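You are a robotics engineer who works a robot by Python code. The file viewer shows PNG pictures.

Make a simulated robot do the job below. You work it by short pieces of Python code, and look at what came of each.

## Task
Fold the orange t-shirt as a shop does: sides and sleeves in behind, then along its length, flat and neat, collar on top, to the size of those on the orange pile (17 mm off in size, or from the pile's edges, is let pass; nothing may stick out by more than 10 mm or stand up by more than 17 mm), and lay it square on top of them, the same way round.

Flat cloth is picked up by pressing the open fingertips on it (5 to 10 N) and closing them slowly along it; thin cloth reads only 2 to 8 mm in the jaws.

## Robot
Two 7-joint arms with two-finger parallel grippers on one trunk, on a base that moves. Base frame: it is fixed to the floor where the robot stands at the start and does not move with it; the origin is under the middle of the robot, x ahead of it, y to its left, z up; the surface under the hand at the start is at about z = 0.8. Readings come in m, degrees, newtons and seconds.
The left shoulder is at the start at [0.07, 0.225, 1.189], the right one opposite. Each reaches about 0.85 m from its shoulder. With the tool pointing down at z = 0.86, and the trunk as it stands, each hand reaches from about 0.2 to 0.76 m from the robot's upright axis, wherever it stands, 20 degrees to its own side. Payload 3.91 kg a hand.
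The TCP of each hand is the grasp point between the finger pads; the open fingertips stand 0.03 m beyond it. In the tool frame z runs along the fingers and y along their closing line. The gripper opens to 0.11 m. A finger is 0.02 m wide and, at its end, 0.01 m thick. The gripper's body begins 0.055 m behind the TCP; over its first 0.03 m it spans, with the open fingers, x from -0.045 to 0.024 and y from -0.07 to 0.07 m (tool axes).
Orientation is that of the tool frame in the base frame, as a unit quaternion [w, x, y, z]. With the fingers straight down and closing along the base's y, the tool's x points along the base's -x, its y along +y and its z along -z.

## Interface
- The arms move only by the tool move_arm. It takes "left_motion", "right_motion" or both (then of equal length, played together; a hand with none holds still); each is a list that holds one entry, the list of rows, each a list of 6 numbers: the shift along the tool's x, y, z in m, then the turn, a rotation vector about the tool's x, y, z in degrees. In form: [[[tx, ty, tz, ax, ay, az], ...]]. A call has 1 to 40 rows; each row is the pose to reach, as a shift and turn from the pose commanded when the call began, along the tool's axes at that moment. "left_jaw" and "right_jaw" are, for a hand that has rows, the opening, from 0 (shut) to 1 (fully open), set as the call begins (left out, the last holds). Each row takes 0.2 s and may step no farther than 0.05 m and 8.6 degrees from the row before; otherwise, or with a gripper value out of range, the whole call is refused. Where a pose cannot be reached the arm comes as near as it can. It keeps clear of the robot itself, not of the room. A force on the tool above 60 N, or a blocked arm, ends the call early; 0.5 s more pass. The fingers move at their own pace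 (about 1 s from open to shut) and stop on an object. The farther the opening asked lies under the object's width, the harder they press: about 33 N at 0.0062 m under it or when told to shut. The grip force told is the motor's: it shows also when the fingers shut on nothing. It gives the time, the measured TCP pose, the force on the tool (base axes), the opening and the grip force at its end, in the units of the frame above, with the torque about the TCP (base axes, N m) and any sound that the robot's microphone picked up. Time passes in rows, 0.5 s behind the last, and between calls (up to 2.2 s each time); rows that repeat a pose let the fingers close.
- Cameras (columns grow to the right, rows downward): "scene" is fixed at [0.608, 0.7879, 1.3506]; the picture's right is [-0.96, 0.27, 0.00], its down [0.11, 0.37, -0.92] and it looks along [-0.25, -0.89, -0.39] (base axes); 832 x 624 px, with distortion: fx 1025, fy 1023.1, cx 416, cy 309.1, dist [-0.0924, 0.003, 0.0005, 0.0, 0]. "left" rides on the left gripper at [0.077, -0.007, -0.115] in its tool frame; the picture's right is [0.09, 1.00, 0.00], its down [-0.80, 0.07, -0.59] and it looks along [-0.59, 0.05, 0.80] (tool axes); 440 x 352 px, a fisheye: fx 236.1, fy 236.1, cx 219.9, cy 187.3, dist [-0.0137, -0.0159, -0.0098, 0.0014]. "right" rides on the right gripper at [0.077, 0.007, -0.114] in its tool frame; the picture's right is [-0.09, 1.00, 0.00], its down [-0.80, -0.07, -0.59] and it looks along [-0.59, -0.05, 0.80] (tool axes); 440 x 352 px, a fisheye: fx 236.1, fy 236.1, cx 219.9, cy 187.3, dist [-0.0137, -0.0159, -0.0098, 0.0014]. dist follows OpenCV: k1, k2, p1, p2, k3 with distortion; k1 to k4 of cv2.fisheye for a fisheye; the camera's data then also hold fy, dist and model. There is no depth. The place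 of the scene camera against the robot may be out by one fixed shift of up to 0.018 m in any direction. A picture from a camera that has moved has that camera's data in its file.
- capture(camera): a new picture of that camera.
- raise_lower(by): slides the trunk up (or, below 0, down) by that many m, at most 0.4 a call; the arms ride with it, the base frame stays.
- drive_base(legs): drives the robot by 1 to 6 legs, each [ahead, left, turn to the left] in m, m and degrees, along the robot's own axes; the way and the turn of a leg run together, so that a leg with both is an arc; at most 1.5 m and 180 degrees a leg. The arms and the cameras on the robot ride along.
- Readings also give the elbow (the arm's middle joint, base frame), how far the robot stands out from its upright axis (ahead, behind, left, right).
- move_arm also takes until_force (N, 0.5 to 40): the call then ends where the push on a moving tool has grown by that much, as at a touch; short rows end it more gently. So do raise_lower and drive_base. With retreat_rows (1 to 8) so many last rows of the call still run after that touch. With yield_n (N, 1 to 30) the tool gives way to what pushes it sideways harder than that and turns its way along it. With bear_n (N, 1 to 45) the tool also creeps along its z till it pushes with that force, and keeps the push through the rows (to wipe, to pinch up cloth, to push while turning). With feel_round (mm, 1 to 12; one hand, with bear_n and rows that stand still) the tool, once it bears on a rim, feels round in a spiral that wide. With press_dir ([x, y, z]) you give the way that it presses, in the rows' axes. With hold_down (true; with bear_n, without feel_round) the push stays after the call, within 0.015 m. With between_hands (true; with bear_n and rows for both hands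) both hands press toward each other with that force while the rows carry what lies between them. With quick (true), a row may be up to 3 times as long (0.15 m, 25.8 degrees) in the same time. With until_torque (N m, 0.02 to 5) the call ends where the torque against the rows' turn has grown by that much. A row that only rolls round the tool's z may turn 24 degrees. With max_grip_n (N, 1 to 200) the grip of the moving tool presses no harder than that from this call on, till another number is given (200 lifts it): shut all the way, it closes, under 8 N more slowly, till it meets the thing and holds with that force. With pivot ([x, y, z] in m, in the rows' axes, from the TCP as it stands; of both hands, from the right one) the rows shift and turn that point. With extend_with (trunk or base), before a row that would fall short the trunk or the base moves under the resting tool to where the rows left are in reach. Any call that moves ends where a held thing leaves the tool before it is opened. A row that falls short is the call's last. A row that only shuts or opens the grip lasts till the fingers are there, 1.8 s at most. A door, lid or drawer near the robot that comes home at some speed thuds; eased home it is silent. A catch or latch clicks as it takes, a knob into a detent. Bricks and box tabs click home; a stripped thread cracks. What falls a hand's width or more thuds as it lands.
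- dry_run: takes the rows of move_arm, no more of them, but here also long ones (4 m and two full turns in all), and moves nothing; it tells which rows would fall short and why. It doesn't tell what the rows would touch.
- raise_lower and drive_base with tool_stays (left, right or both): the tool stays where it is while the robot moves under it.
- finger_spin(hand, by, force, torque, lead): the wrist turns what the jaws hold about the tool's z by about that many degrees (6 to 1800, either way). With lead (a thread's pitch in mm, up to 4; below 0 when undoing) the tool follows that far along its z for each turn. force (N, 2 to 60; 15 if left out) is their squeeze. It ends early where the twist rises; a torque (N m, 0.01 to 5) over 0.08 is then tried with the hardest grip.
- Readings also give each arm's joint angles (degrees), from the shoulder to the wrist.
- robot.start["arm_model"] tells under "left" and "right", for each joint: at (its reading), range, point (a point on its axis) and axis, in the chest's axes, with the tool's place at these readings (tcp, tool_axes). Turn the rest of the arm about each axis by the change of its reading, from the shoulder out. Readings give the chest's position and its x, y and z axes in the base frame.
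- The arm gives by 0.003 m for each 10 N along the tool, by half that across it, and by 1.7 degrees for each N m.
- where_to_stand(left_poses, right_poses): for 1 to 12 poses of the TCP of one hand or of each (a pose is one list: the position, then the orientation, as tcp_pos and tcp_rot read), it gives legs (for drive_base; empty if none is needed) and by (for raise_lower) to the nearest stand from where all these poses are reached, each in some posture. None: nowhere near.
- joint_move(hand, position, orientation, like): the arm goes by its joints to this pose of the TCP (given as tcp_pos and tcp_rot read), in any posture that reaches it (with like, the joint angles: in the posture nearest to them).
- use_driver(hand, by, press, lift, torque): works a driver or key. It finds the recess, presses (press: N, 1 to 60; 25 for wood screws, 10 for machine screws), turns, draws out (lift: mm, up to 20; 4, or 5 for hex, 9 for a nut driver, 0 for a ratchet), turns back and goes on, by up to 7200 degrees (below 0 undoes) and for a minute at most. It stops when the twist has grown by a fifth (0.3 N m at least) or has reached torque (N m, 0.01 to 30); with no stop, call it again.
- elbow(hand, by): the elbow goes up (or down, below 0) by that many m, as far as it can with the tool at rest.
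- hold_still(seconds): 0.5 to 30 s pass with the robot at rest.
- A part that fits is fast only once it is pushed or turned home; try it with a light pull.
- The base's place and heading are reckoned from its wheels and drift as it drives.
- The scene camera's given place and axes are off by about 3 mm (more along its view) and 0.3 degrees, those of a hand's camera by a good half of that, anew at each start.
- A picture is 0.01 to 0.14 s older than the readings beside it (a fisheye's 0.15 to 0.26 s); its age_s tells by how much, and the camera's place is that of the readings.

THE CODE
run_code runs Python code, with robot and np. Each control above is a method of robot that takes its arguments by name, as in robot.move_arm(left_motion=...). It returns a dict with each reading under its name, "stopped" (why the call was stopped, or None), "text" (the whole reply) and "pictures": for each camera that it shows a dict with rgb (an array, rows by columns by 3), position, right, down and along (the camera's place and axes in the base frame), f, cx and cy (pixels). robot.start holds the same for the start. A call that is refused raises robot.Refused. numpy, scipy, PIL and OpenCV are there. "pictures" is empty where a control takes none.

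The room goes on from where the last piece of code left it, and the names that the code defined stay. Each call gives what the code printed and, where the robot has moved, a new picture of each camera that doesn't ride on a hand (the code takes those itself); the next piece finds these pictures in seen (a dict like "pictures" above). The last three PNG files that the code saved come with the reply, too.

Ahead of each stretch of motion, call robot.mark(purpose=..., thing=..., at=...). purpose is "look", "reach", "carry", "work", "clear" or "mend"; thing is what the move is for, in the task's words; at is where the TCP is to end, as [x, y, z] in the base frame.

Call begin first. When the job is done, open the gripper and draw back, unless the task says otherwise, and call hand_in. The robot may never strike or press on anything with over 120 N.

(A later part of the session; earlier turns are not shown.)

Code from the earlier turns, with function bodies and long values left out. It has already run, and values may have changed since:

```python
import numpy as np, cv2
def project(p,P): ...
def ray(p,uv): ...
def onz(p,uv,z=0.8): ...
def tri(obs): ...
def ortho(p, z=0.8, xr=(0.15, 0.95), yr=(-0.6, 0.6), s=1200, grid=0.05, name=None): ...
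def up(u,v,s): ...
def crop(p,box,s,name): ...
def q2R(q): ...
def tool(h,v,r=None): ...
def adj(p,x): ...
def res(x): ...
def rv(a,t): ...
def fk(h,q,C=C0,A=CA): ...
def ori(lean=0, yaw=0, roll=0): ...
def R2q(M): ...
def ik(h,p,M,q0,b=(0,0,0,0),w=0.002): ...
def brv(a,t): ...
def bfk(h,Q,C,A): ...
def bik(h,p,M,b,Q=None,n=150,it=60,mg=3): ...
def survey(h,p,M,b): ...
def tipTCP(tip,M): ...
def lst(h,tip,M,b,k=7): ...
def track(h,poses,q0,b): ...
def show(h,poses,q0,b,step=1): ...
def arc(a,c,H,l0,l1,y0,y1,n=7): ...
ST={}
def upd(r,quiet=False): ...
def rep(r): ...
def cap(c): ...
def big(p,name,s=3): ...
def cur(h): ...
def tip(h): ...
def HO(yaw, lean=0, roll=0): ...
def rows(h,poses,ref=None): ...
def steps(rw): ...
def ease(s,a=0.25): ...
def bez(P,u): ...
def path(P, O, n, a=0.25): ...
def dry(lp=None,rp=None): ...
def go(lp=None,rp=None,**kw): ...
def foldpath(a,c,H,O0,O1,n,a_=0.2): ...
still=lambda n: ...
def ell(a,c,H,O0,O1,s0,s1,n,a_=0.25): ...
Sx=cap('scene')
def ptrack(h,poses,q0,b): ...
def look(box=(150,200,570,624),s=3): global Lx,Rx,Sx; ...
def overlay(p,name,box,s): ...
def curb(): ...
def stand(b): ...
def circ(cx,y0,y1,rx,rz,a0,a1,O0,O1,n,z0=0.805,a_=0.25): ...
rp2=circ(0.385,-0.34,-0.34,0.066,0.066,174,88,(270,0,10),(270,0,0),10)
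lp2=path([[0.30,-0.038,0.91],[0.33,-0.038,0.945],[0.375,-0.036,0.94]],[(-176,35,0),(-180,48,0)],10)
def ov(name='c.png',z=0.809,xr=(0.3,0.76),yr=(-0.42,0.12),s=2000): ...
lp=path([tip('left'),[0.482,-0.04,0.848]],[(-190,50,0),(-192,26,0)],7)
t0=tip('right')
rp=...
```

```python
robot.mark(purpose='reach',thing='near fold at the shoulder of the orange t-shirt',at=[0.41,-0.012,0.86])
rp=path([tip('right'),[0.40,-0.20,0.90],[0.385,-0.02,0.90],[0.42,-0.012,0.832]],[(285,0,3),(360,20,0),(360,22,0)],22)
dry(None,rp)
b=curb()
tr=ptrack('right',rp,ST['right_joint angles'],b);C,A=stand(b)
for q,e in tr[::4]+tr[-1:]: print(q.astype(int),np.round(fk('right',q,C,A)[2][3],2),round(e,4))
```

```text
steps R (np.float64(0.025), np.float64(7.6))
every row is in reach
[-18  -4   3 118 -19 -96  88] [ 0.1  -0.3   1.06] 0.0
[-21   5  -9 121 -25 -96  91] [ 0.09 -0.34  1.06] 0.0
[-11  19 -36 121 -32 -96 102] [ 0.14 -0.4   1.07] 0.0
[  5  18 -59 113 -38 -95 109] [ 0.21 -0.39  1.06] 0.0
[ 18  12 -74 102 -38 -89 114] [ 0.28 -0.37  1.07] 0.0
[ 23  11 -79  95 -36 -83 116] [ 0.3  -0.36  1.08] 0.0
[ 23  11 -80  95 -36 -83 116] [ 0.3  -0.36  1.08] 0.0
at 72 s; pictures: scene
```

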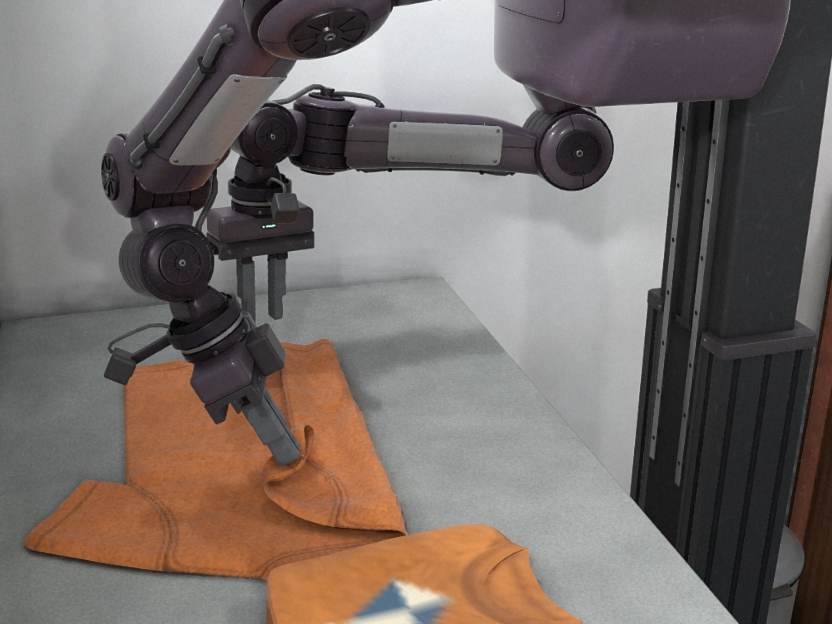

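```python
r=go(None,rp,right_jaw=0.45)
Ra=cap('right');big(Ra,'d.png')
robot.mark(purpose='work',thing='hold the near fold of the orange t-shirt',at=[0.392,-0.012,0.835])
rp=path([tip('right'),[0.422,-0.012,0.812],[0.415,-0.012,0.8095],[0.398,-0.012,0.809]],[(360,22,0),(360,20,0)],7)
lp=path([tip('left'),tip('left'),[0.462,-0.038,0.846]],[(-192,26,0),(-192,32,0)],7)
dry(lp,rp)
r=go(lp,rp)
look();ov()
```

```text
t 76.7 stopped None base [0.1064, -0.0879, 0.0] chest [0.1107, -0.0917, 1.3516] out [0.54, 0.26, 0.29, 0.32]
  l tip [0.4816, -0.0393, 0.8483] z [-0.43, 0.09, -0.9] x [0.88, -0.19, -0.44] F [0.6, -0.4, 0.3] gap 0.0032 grip 31.6 q [81.7, 1.2, -128.1, 69.0, -65.0, 27.2, -33.5] el [0.471, 0.124, 1.296]
  r tip [0.4197, -0.0109, 0.8322] z [0.38, 0.0, -0.93] x [-0.93, 0.01, -0.38] F [0.3, 0.4, 1.4] gap 0.0493 grip 0.2 q [24.4, 11.2, -81.1, 95.8, -35.9, -83.7, 117.3] el [0.302, -0.356, 1.081]
  extra {"right joints allow a turn about the tool's z of": [180.0, -280.0], 'stops so far': 1}
steps L (np.float64(0.005), np.float64(1.1))
steps R (np.float64(0.008), np.float64(0.5))
every row is in reach
t 78.9 stopped None base [0.1064, -0.0879, 0.0] chest [0.1107, -0.0916, 1.3516] out [0.53, 0.26, 0.29, 0.32]
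  l tip [0.4621, -0.0378, 0.8458] z [-0.52, 0.11, -0.85] x [0.83, -0.17, -0.53] F [0.6, 1.7, 1.3] gap 0.0032 grip 31.4 q [79.7, -1.9, -129.8, 64.5, -68.1, 33.0, -35.9] el [0.468, 0.108, 1.286]
  r tip [0.3979, -0.0128, 0.8089] z [0.34, -0.0, -0.94] x [-0.94, -0.01, -0.34] F [2.9, 1.0, 1.3] gap 0.0493 grip 0.1 q [23.4, 11.3, -83.6, 93.6, -34.1, -81.6, 117.2] el [0.296, -0.356, 1.079]
  extra {"left joints allow a turn about the tool's z of": [150.0, -220.0], "right joints allow a turn about the tool's z of": [180.0, -240.0], 'stops so far': 1}
at 79 s; pictures: scene, a.png, b.png, c.png
```

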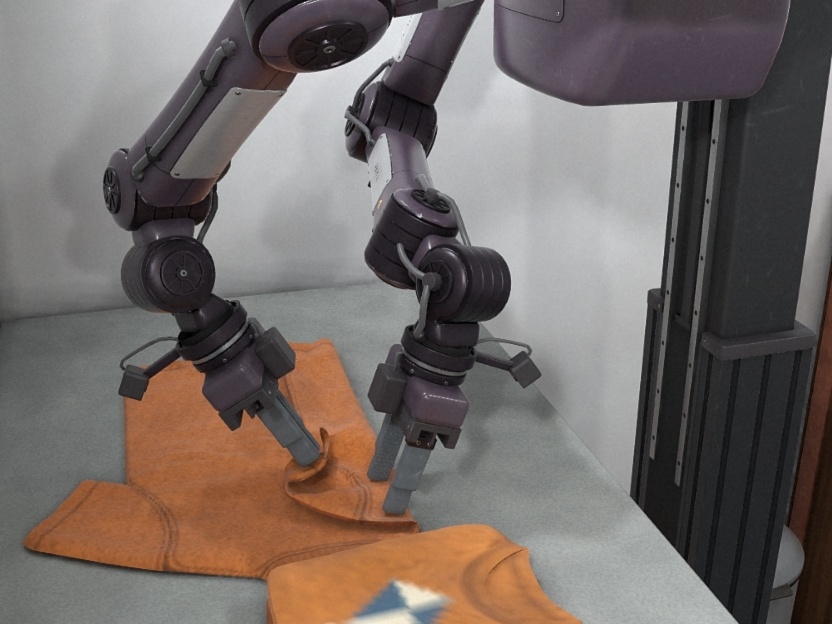

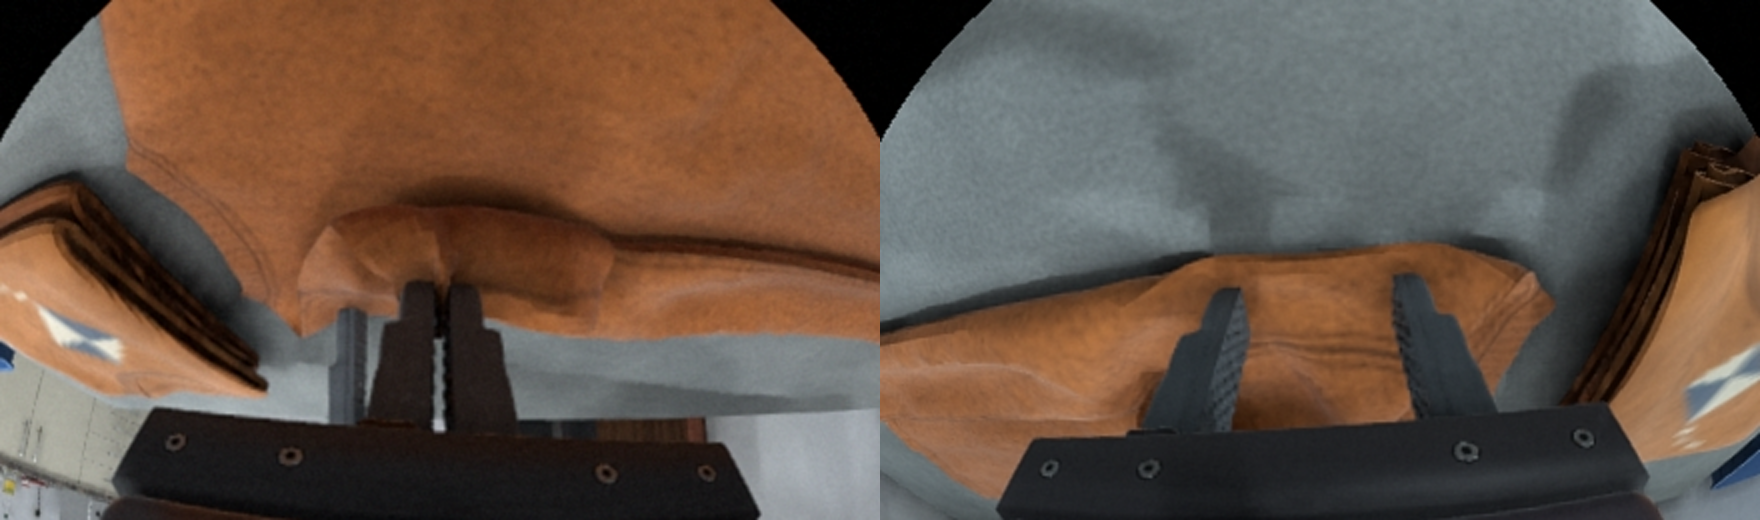

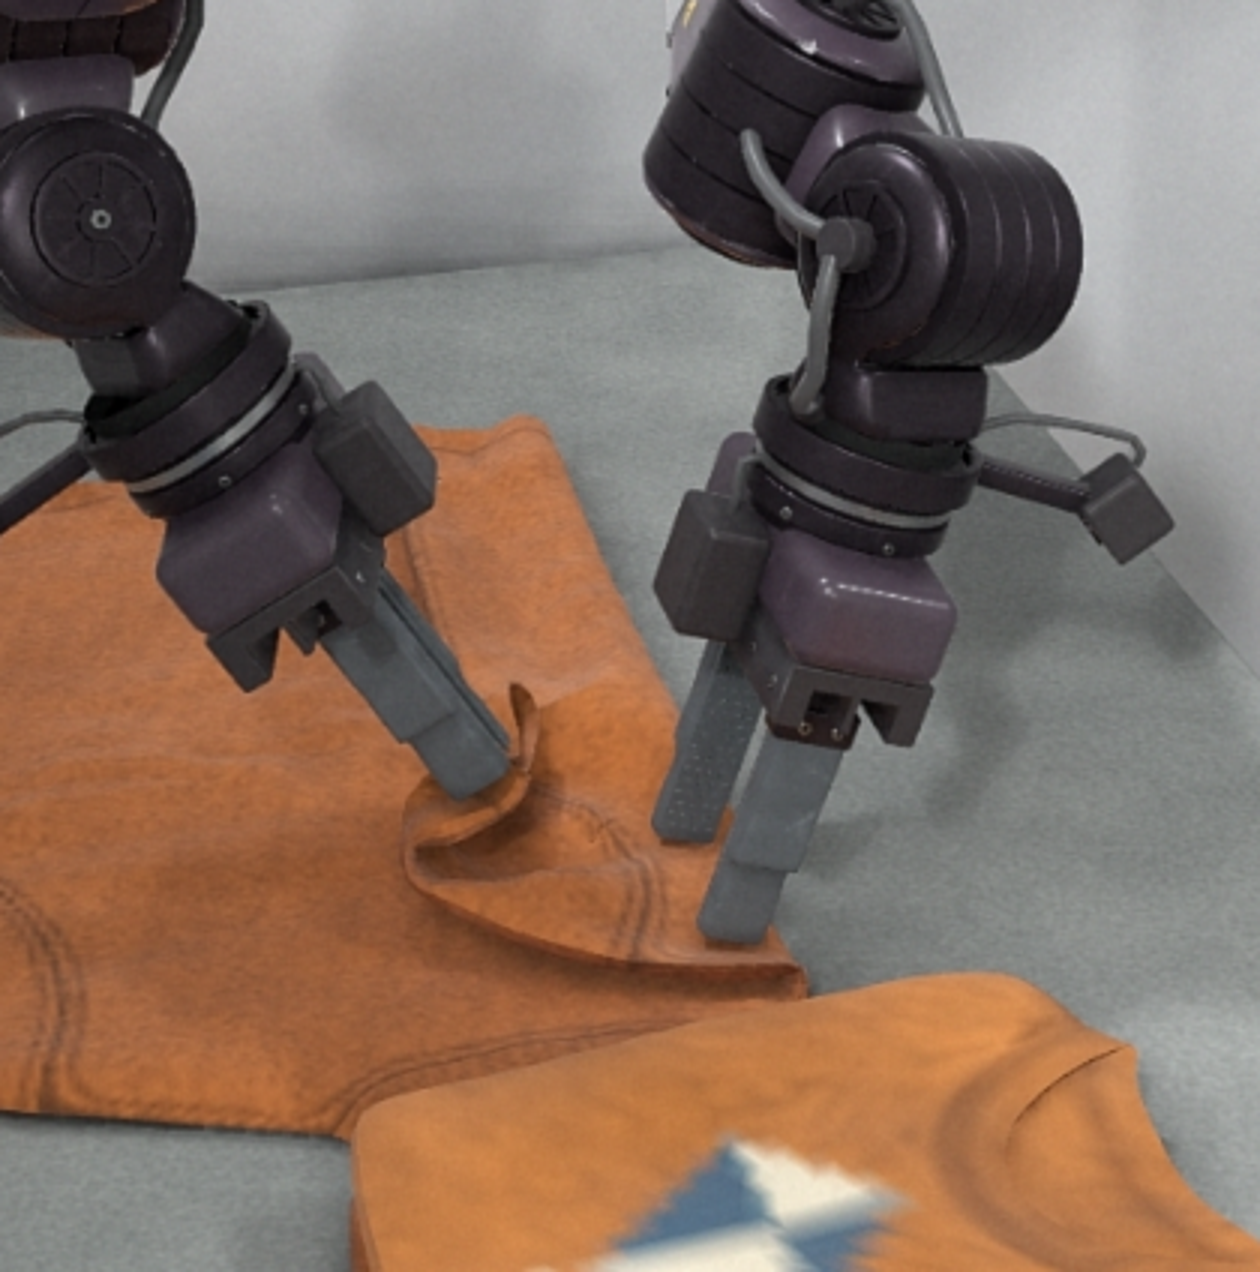

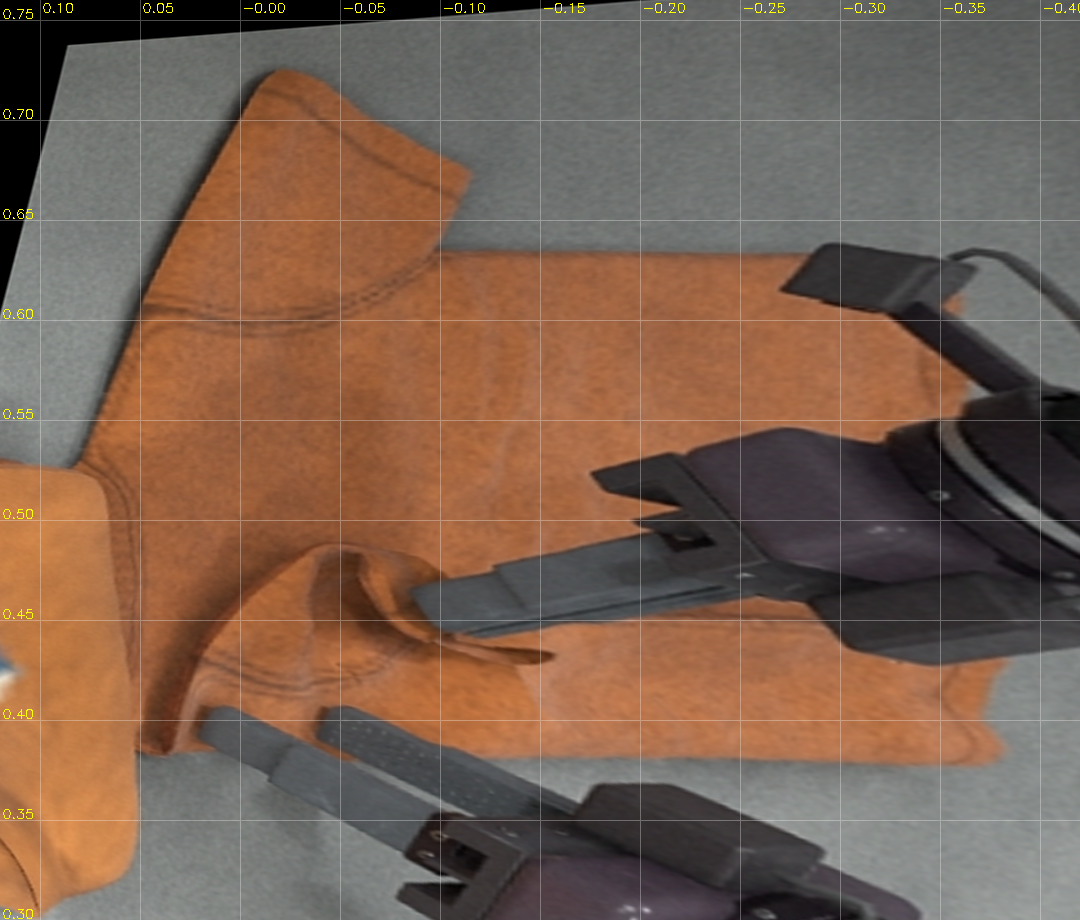

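```python
r=upd(robot.move_arm(right_motion=still(3),bear_n=4,hold_down=True))
robot.mark(purpose='work',thing='draw the near sleeve of the orange t-shirt flat',at=[0.51,-0.04,0.855])
for l in (30,26,22,18):
    lp=path([tip('left'),[0.485,-0.04,0.84],[0.498,-0.04,0.825]],[(-192,32,0),(-200,l,0)],7)
    t=robot.dry_run(left_motion=rows('left',lp))['text'];print(l,t[:90])
    if t.startswith('every'): break
r=go(lp)
look();ov()
```

```text
t 79.6 stopped None base [0.1064, -0.0879, 0.0] chest [0.1101, -0.0918, 1.3516] out [0.53, 0.26, 0.29, 0.32]
  l tip [0.462, -0.0379, 0.8459] z [-0.52, 0.11, -0.85] x [0.83, -0.17, -0.53] F [0.6, 1.6, 1.2] gap 0.0032 grip 31.6 q [79.7, -1.9, -129.8, 64.4, -68.1, 33.1, -35.9] el [0.468, 0.108, 1.286]
  r tip [0.3988, -0.0124, 0.8079] z [0.34, -0.0, -0.94] x [-0.94, -0.01, -0.34] F [0.3, 0.8, 3.7] gap 0.0493 grip 0.1 q [23.6, 11.2, -83.7, 93.3, -34.0, -81.2, 117.1] el [0.297, -0.356, 1.079]
  extra {'left_mean force': [0.64, 1.67, 1.18], 'right_mean force': [1.07, 1.02, 3.0], 'right_still pressing with': 4, "right joints allow a turn about the tool's z of": [170.0, -240.0], 'stops so far': 1}
30 every row is in reach
t 81.6 stopped None base [0.1064, -0.0879, 0.0] chest [0.1101, -0.0919, 1.3534] out [0.56, 0.26, 0.29, 0.32]
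  l tip [0.4972, -0.0398, 0.8249] z [-0.47, 0.17, -0.87] x [0.81, -0.3, -0.5] F [-2.5, 0.8, 0.9] gap 0.0032 grip 31.4 q [75.4, -10.6, -135.7, 48.0, -70.1, 36.6, -49.9] el [0.455, 0.064, 1.266]
  r tip [0.399, -0.0124, 0.8079] z [0.34, -0.0, -0.94] x [-0.94, -0.01, -0.34] F [1.0, 0.8, 3.8] gap 0.0493 grip 0.1 q [23.9, 11.2, -84.1, 93.0, -33.8, -80.9, 117.2] el [0.298, -0.355, 1.082]
  extra {'right_still pressing with': 4, "left joints allow a turn about the tool's z of": [130.0, -230.0], 'stops so far': 1}
at 82 s; pictures: scene, a.png, b.png, c.png
```

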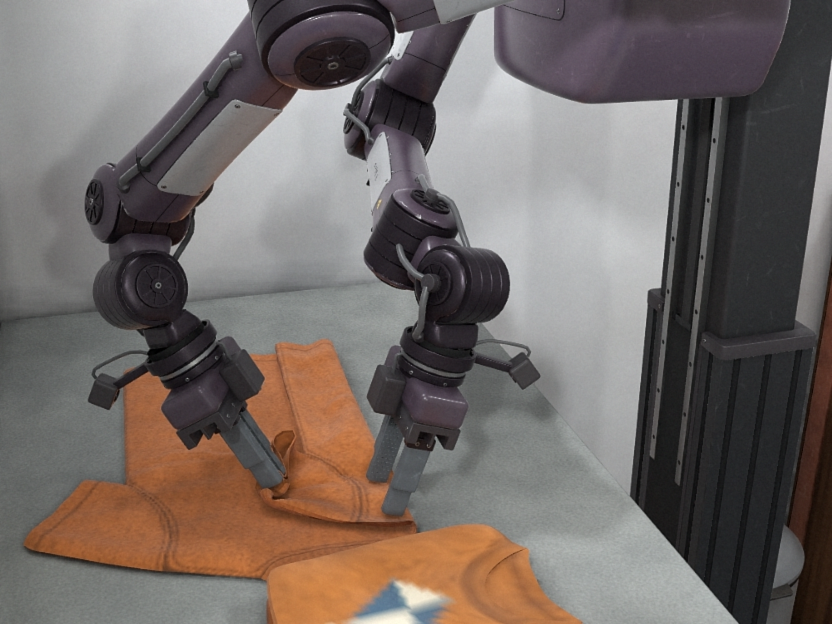

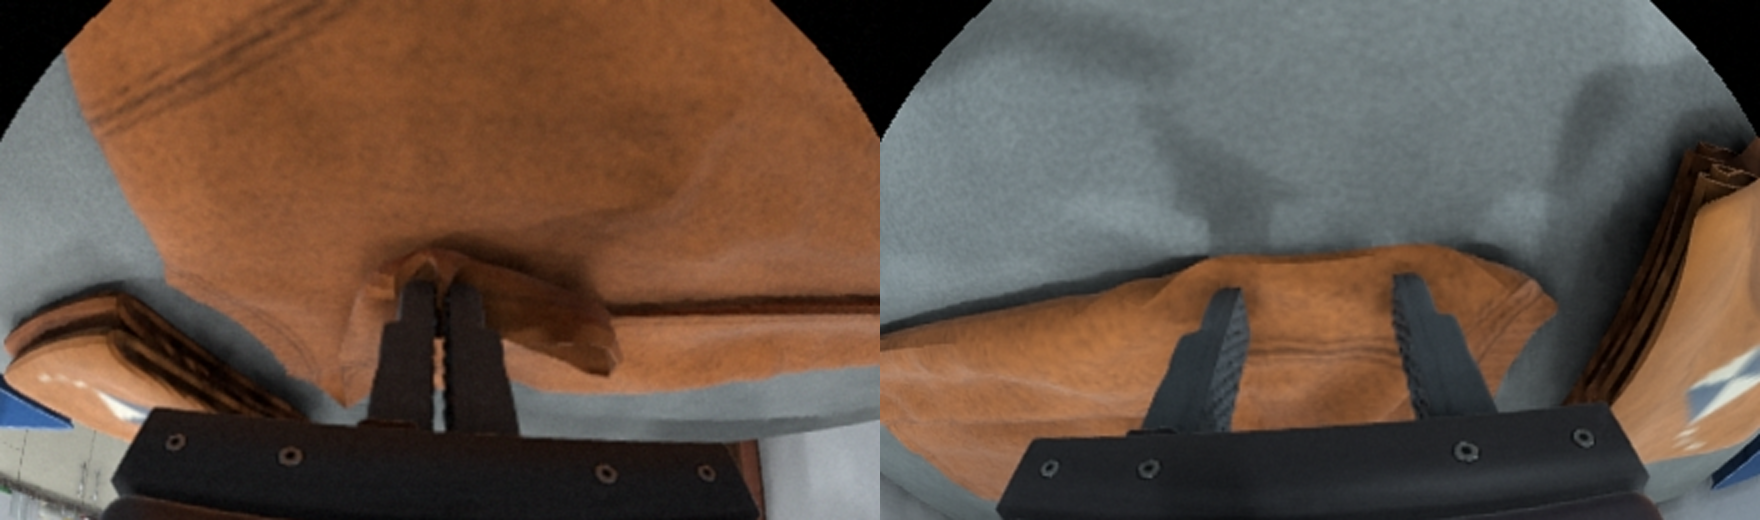

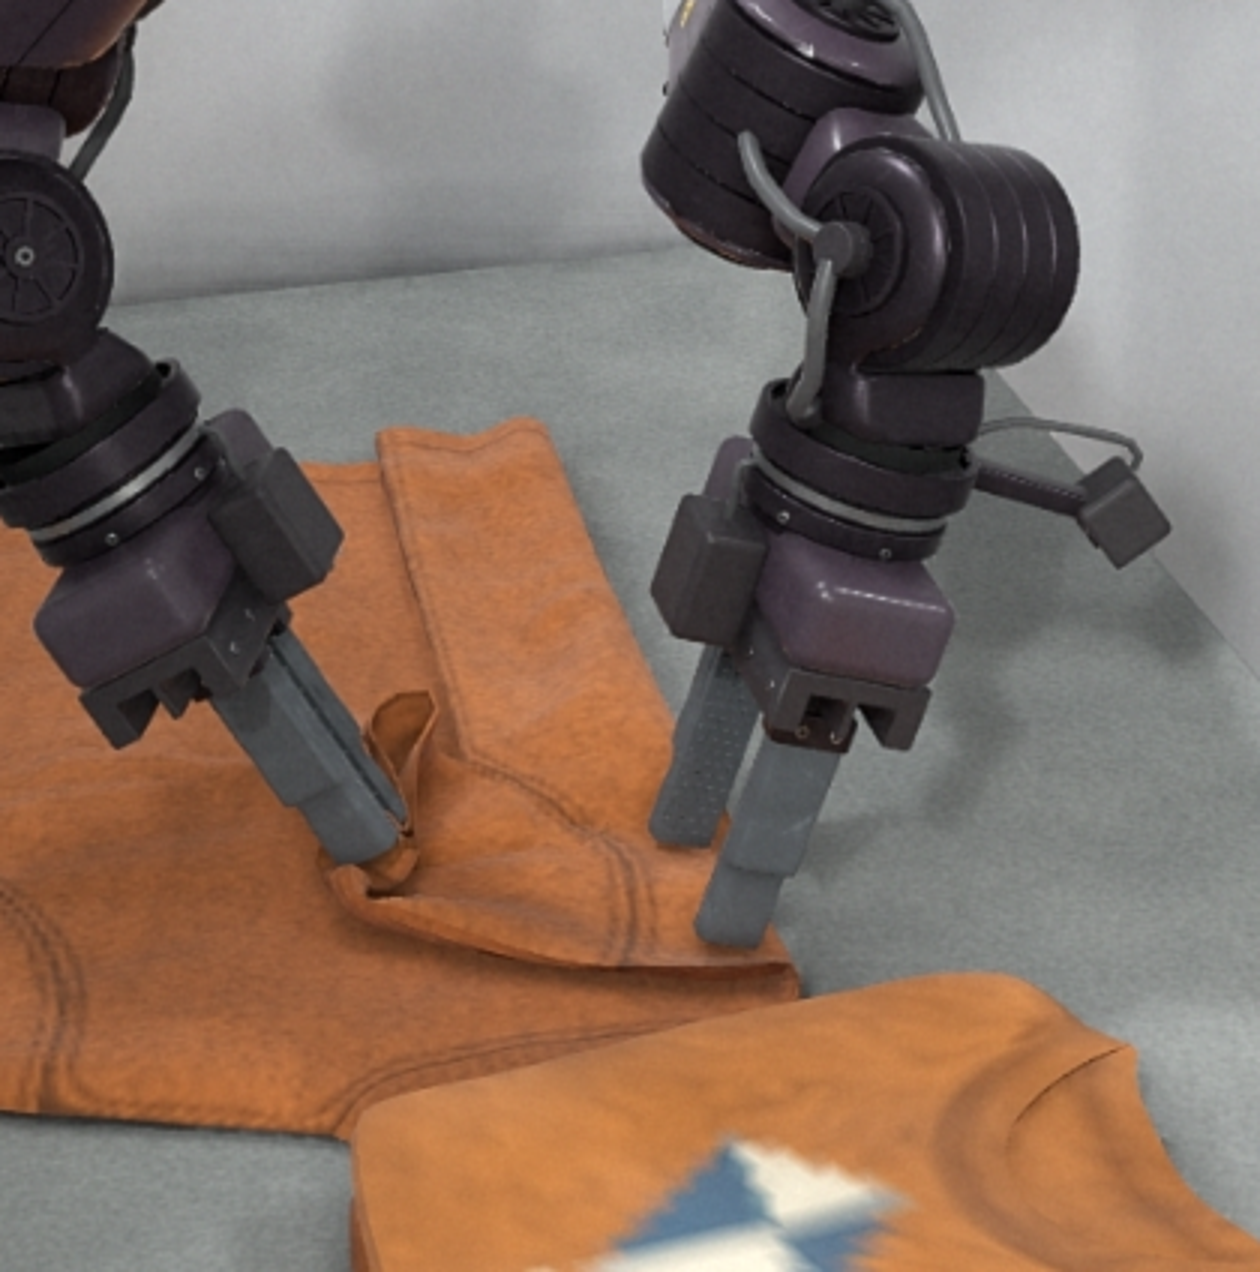

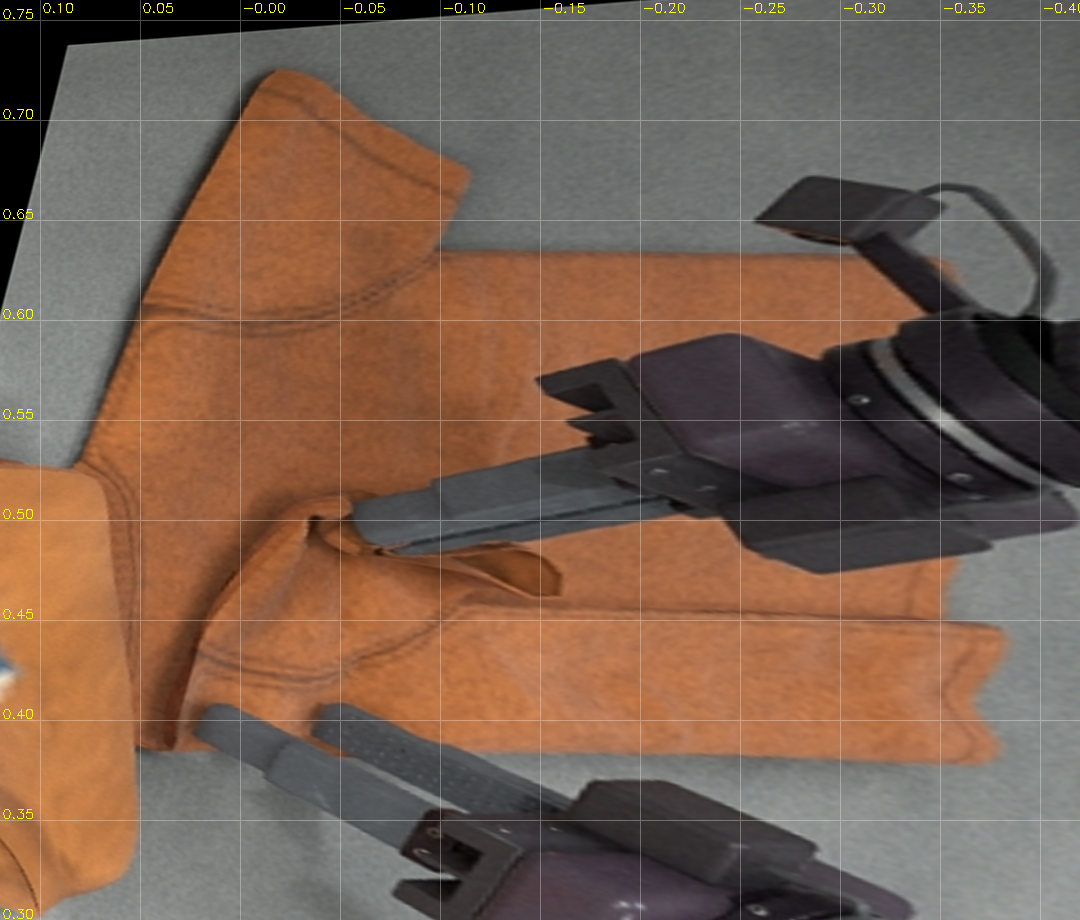

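```python
robot.mark(purpose='clear',thing='near sleeve of the orange t-shirt',at=[0.60,-0.03,0.92])
t0=tip('left')
lp=[(t0,HO(-200,30))]*2+path([t0,[0.525,-0.042,0.835],[0.56,-0.035,0.885],[0.61,-0.03,0.895]],[(-200,30,0),(-190,5,0),(-160,-5,0)],10)
dry(lp)
r=go(lp,left_jaw=0.3)
look();ov()
```

```text
steps L (np.float64(0.018), np.float64(7.5))
every row is in reach
t 84.4 stopped None base [0.1064, -0.0879, 0.0] chest [0.1104, -0.0913, 1.3534] out [0.59, 0.26, 0.36, 0.32]
  l tip [0.611, -0.0301, 0.8955] z [0.08, 0.03, -1.0] x [0.94, 0.34, 0.09] F [-0.9, 0.3, -1.6] gap 0.0333 grip 0.0 q [85.6, 13.7, -115.9, 79.5, -62.6, -4.7, -3.0] el [0.47, 0.187, 1.322]
  r tip [0.399, -0.0125, 0.8077] z [0.34, -0.0, -0.94] x [-0.94, -0.01, -0.34] F [0.2, 0.9, 4.7] gap 0.0493 grip 0.1 q [23.8, 11.3, -84.0, 93.1, -33.8, -80.8, 117.2] el [0.298, -0.356, 1.082]
  extra {'right_still pressing with': 4, "left joints allow a turn about the tool's z of": [190.0, -190.0], 'stops so far': 1}
at 84 s; pictures: scene, a.png, b.png, c.png
```

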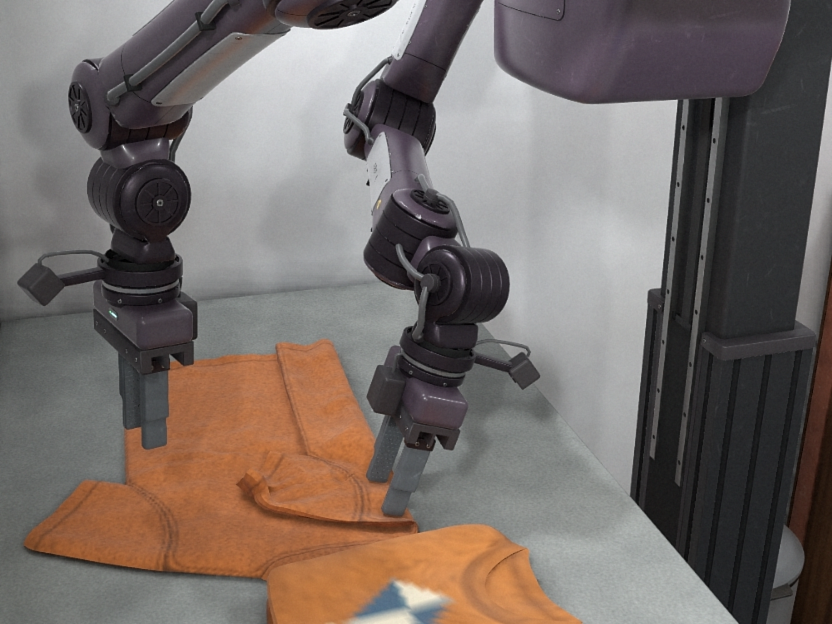

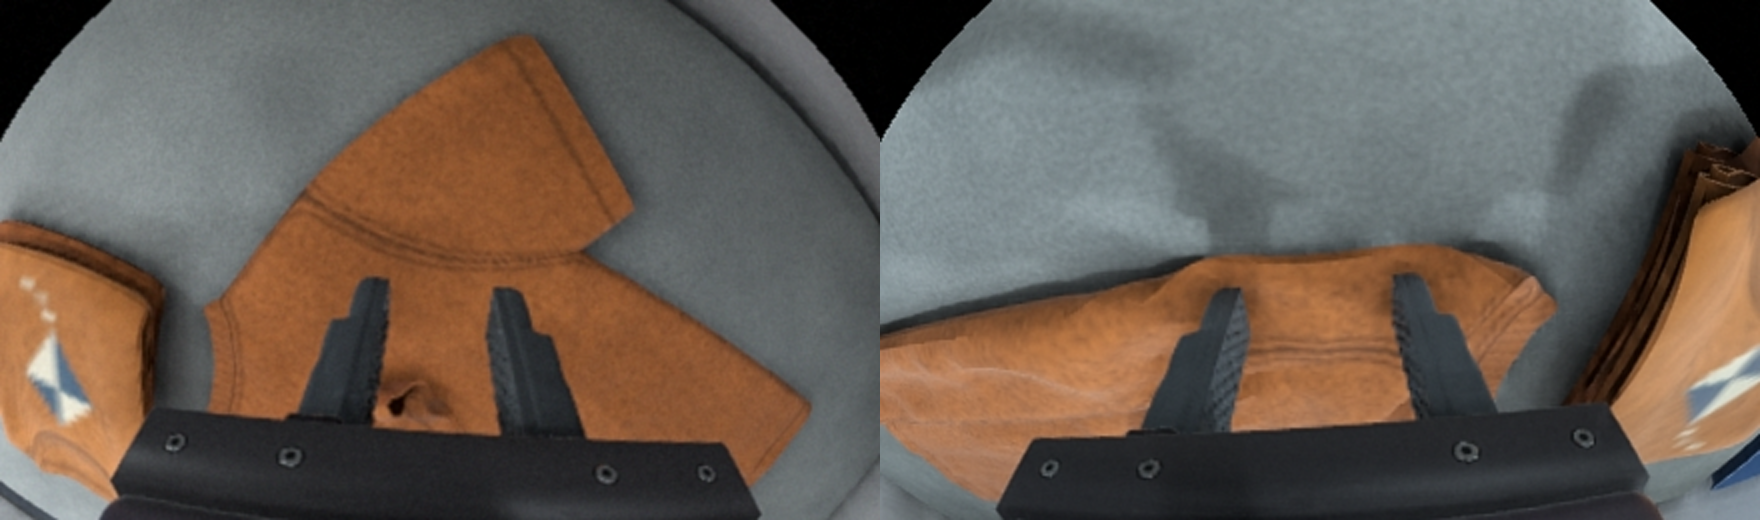

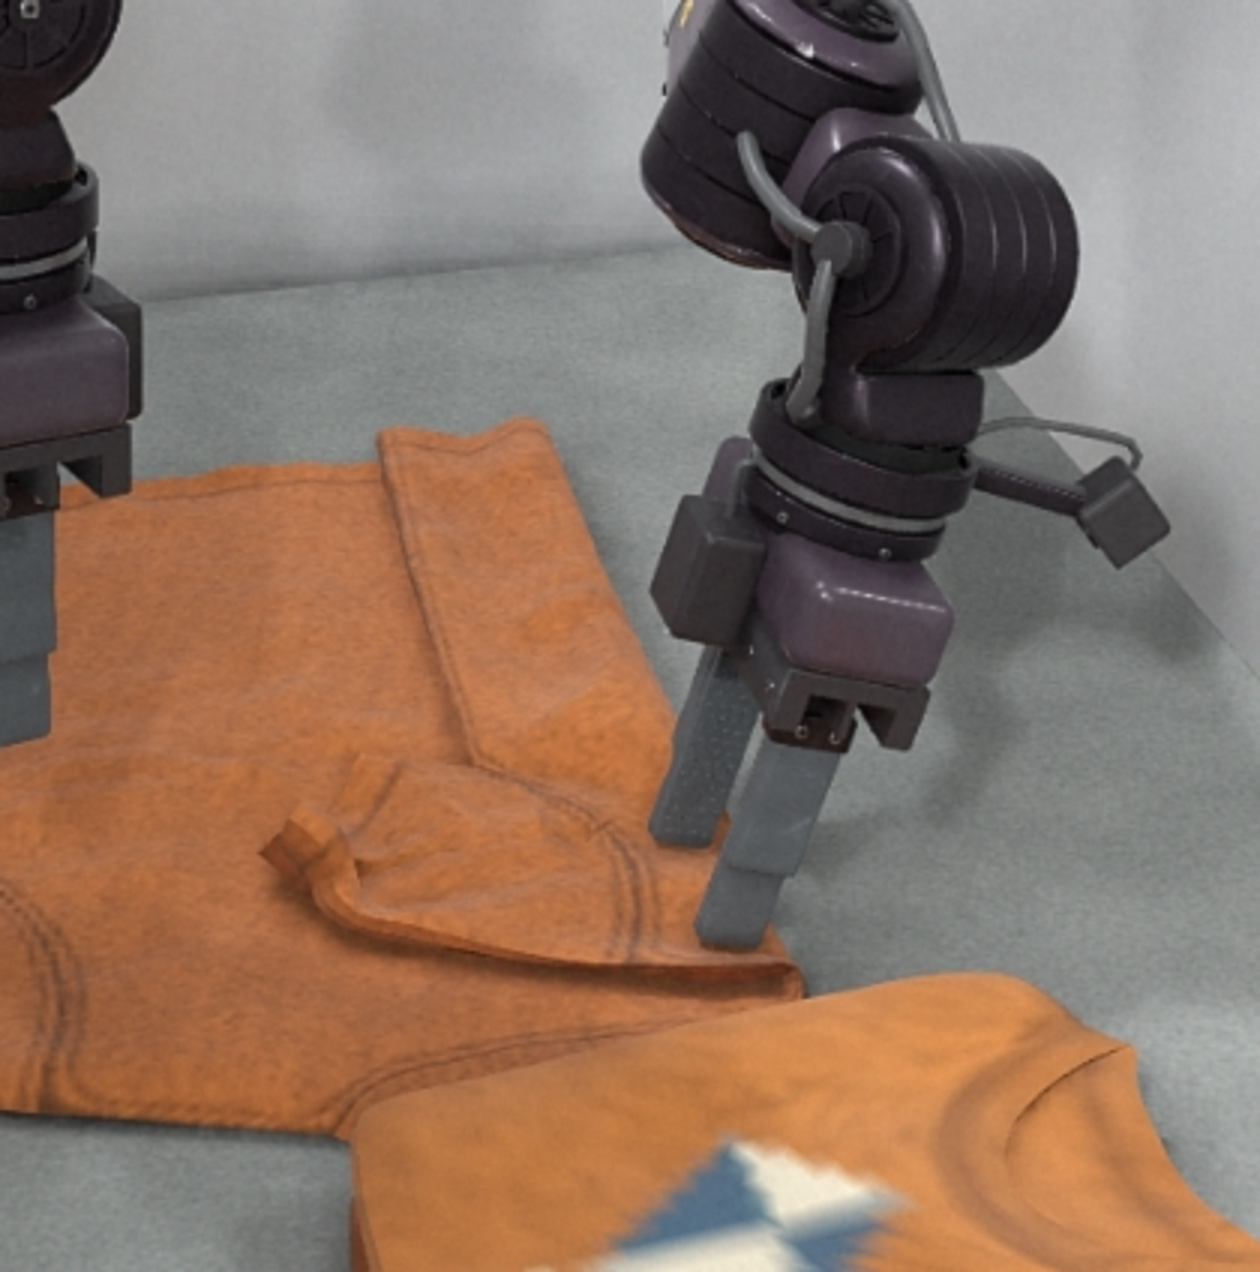

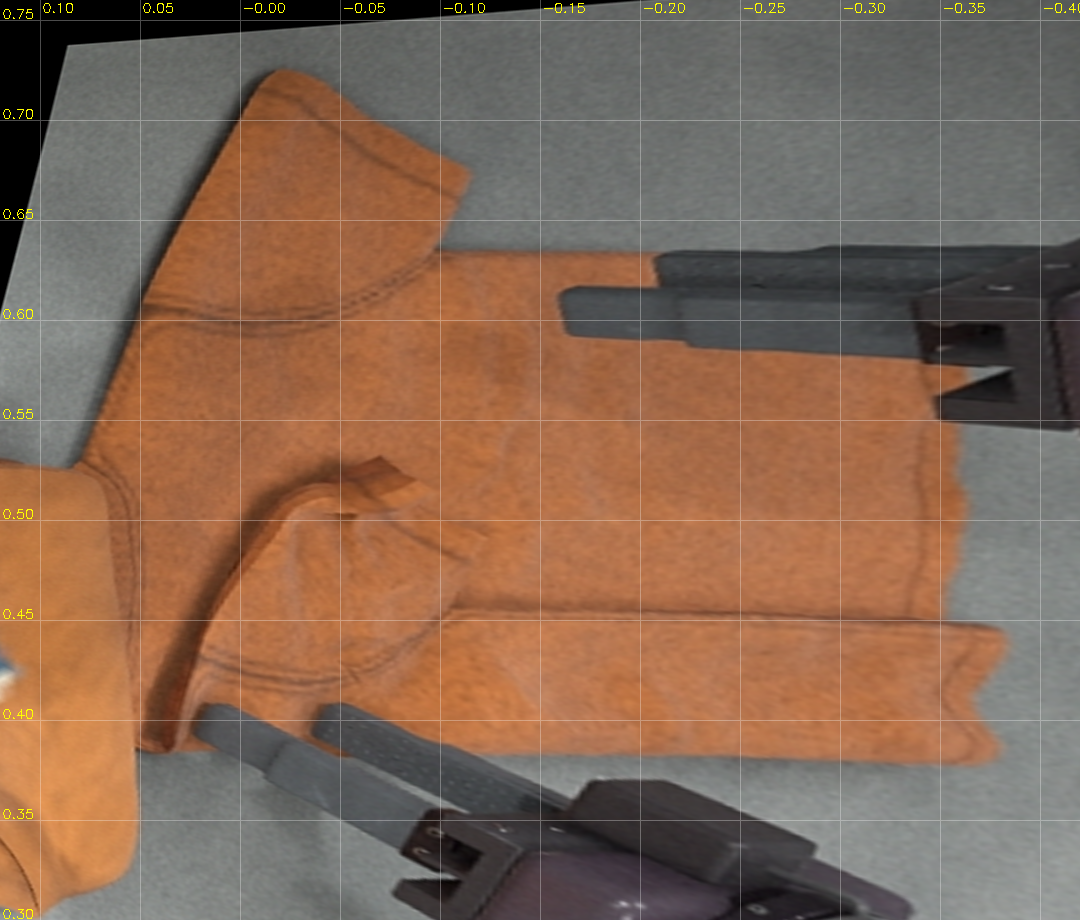

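```python
print('T',onz(Lx,up(533,35,2),0.804),'B',onz(Lx,up(635,211,2),0.804),'armpit',onz(Lx,up(583,251,2),0.804),'hem',onz(Lx,up(811,403,2),0.804))
print('tip',tri([(Lx,up(402,390,2)),(Sx,(150+285/3,200+835/3))]))
robot.mark(purpose='work',thing='smooth the near sleeve of the orange t-shirt',at=[0.55,-0.04,0.84])
t0=tip('right')
rp=path([t0,t0+[0,0,0.03],[0.47,-0.025,0.845],[0.492,-0.03,0.815]],[(360,20,0),(360,20,0)],9)+path([[0.492,-0.03,0.815],[0.51,-0.033,0.8095],[0.552,-0.038,0.8095]],[(360,20,0),(360,16,0)],6)
lp=path([tip('left'),[0.67,0.01,0.905]],[(-160,-5,0),(-95,0,8)],10);lp+=[lp[-1]]*5
dry(lp,rp)
r=go(lp,rp,right_jaw=0.12,left_jaw=0.28)
robot.mark(purpose='reach',thing='far hem corner of the orange t-shirt',at=[0.62,-0.34,0.90])
t0=tip('right')
rp=path([t0,t0+[0.003,0,0.06],[0.56,-0.25,0.90],[0.60,-0.34,0.885]],[(360,16,0),(270,0,6)],16)
dry(None,rp)
r=go(None,rp,right_jaw=0.3)
look(box=(0,200,480,624));ov()
```

```text
T [[ 0.72975003 -0.02445291  0.804     ]] B [[ 0.67335516 -0.11786322  0.804     ]] armpit [[ 0.6385638  -0.10314824  0.804     ]] hem [[ 0.63945728 -0.35823936  0.804     ]]
tip (array([ 0.52662867, -0.04560549,  0.8275003 ]), [0.002, 0.002])
steps L (np.float64(0.01), np.float64(8.7))
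steps R (np.float64(0.019), np.float64(0.9))
every row is in reach
Traceback (most recent call last):
  File "code41", line 9, in <module>
    r=go(lp,rp,right_jaw=0.12,left_jaw=0.28)
  File "code13", line 33, in go
    r=upd(robot.move_arm(**kw));return r
          ~~~~~~~~~~~~~~^^^^^^
Refused: row 4 steps farther than a row can; nothing moved
at 84 s; pictures: scene
```

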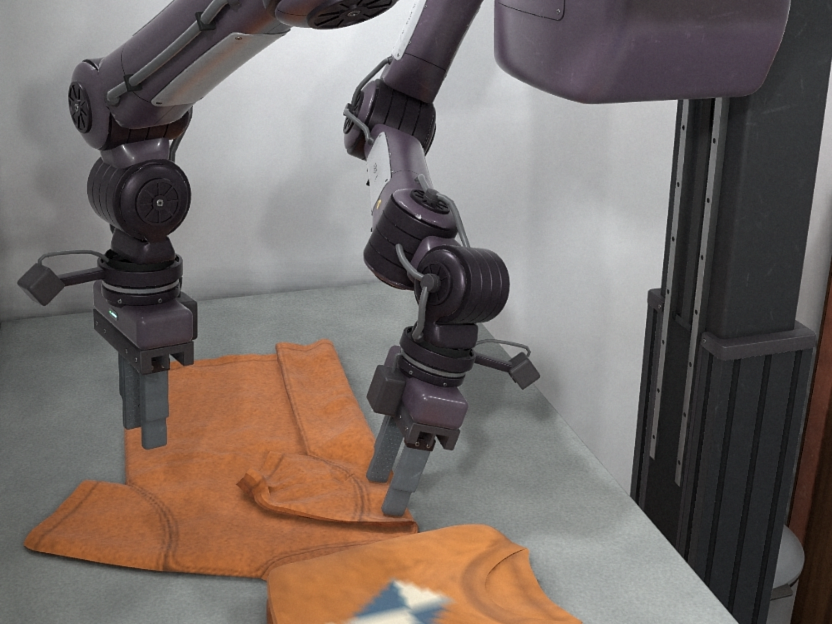

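```python
robot.mark(purpose='work',thing='smooth the near sleeve of the orange t-shirt',at=[0.55,-0.04,0.84])
t0=tip('right')
rp=path([t0,t0+[0,0,0.03],[0.44,-0.025,0.84],[0.475,-0.032,0.828]],[(360,20,0),(360,20,0)],8)
lp=path([tip('left'),[0.66,0.02,0.905]],[(-160,-5,0),(-118,0,3)],8)
go(lp,rp,left_jaw=0.28)
rp=path([tip('right'),[0.485,-0.034,0.812],[0.50,-0.036,0.8095],[0.555,-0.04,0.8095]],[(360,20,0),(360,16,0)],9)
lp=path([tip('left'),[0.682,0.04,0.905]],[(-118,0,3),(-92,0,6)],6);lp+=[lp[-1]]*3
dry(lp,rp)
r=go(lp,rp,right_jaw=0.1)
robot.mark(purpose='reach',thing='far hem corner of the orange t-shirt',at=[0.62,-0.34,0.90])
t0=tip('right')
rp=path([t0,t0+[0.003,0,0.06],[0.55,-0.25,0.91],[0.60,-0.34,0.915]],[(360,16,0),(270,0,6)],16)
dry(None,rp)
r=go(None,rp,right_jaw=0.3)
look(box=(0,200,480,624));ov()
```

```text
t 87.1 stopped None base [0.1064, -0.0879, 0.0] chest [0.1113, -0.091, 1.3505] out [0.61, 0.26, 0.39, 0.34]
  l tip [0.6592, 0.019, 0.905] z [0.05, -0.02, -1.0] x [0.47, 0.88, 0.0] F [1.0, -0.8, -0.9] gap 0.0302 grip 0.1 q [82.9, 20.4, -108.6, 70.8, -65.0, -1.0, 23.5] el [0.461, 0.22, 1.309]
  r tip [0.4753, -0.0324, 0.8261] z [0.34, 0.0, -0.94] x [-0.94, 0.0, -0.34] F [1.0, 0.1, 0.0] gap 0.0493 grip 0.1 q [23.0, 12.5, -70.2, 92.1, -38.6, -78.9, 108.7] el [0.298, -0.363, 1.08]
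  extra {"left joints allow a turn about the tool's z of": [220.0, -160.0], "right joints allow a turn about the tool's z of": [180.0, -300.0], 'stops so far': 1}
steps L (np.float64(0.007), np.float64(5.8))
steps R (np.float64(0.018), np.float64(0.6))
every row is in reach
t 89.5 stopped None base [0.1064, -0.0879, 0.0] chest [0.1116, -0.0909, 1.3512] out [0.62, 0.26, 0.4, 0.32]
  l tip [0.6822, 0.0406, 0.9047] z [0.1, -0.01, -0.99] x [0.04, 1.0, -0.0] F [-0.2, -1.0, 0.6] gap 0.0302 grip 0.0 q [79.9, 22.5, -103.6, 68.0, -65.9, -6.5, 43.8] el [0.455, 0.23, 1.297]
  r tip [0.5549, -0.0396, 0.8096] z [0.28, -0.0, -0.96] x [-0.96, -0.0, -0.28] F [0.8, 0.2, -2.0] gap 0.0102 grip 0.2 q [28.1, 6.6, -60.9, 75.8, -43.9, -70.7, 102.5] el [0.325, -0.334, 1.0911]
  extra {"left joints allow a turn about the tool's z of": [240.0, -140.0], "right joints allow a turn about the tool's z of": [160.0, -360.0], 'stops so far': 1}
steps R (np.float64(0.035), np.float64(7.6))
every row is in reach
t 93.1 stopped None base [0.1064, -0.0879, 0.0] chest [0.1115, -0.0918, 1.3515] out [0.62, 0.26, 0.4, 0.33]
  l tip [0.6821, 0.0398, 0.9049] z [0.1, -0.01, -0.99] x [0.04, 1.0, -0.0] F [0.2, -1.6, 0.8] gap 0.0302 grip 0.1 q [79.9, 22.5, -103.6, 68.0, -65.9, -6.5, 43.8] el [0.455, 0.23, 1.297]
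  r tip [0.6002, -0.3414, 0.9146] z [0.11, 0.01, -0.99] x [-0.0, 1.0, 0.01] F [-1.1, 2.6, 0.6] gap 0.0333 grip 0.0 q [8.5, -7.2, 16.9, 98.9, -39.0, -101.5, 111.8] el [0.239, -0.285, 1.059]
  extra {"right joints allow a turn about the tool's z of": [140.0, -40.0], 'stops so far': 1}
at 93 s; pictures: scene, a.png, b.png, c.png
```

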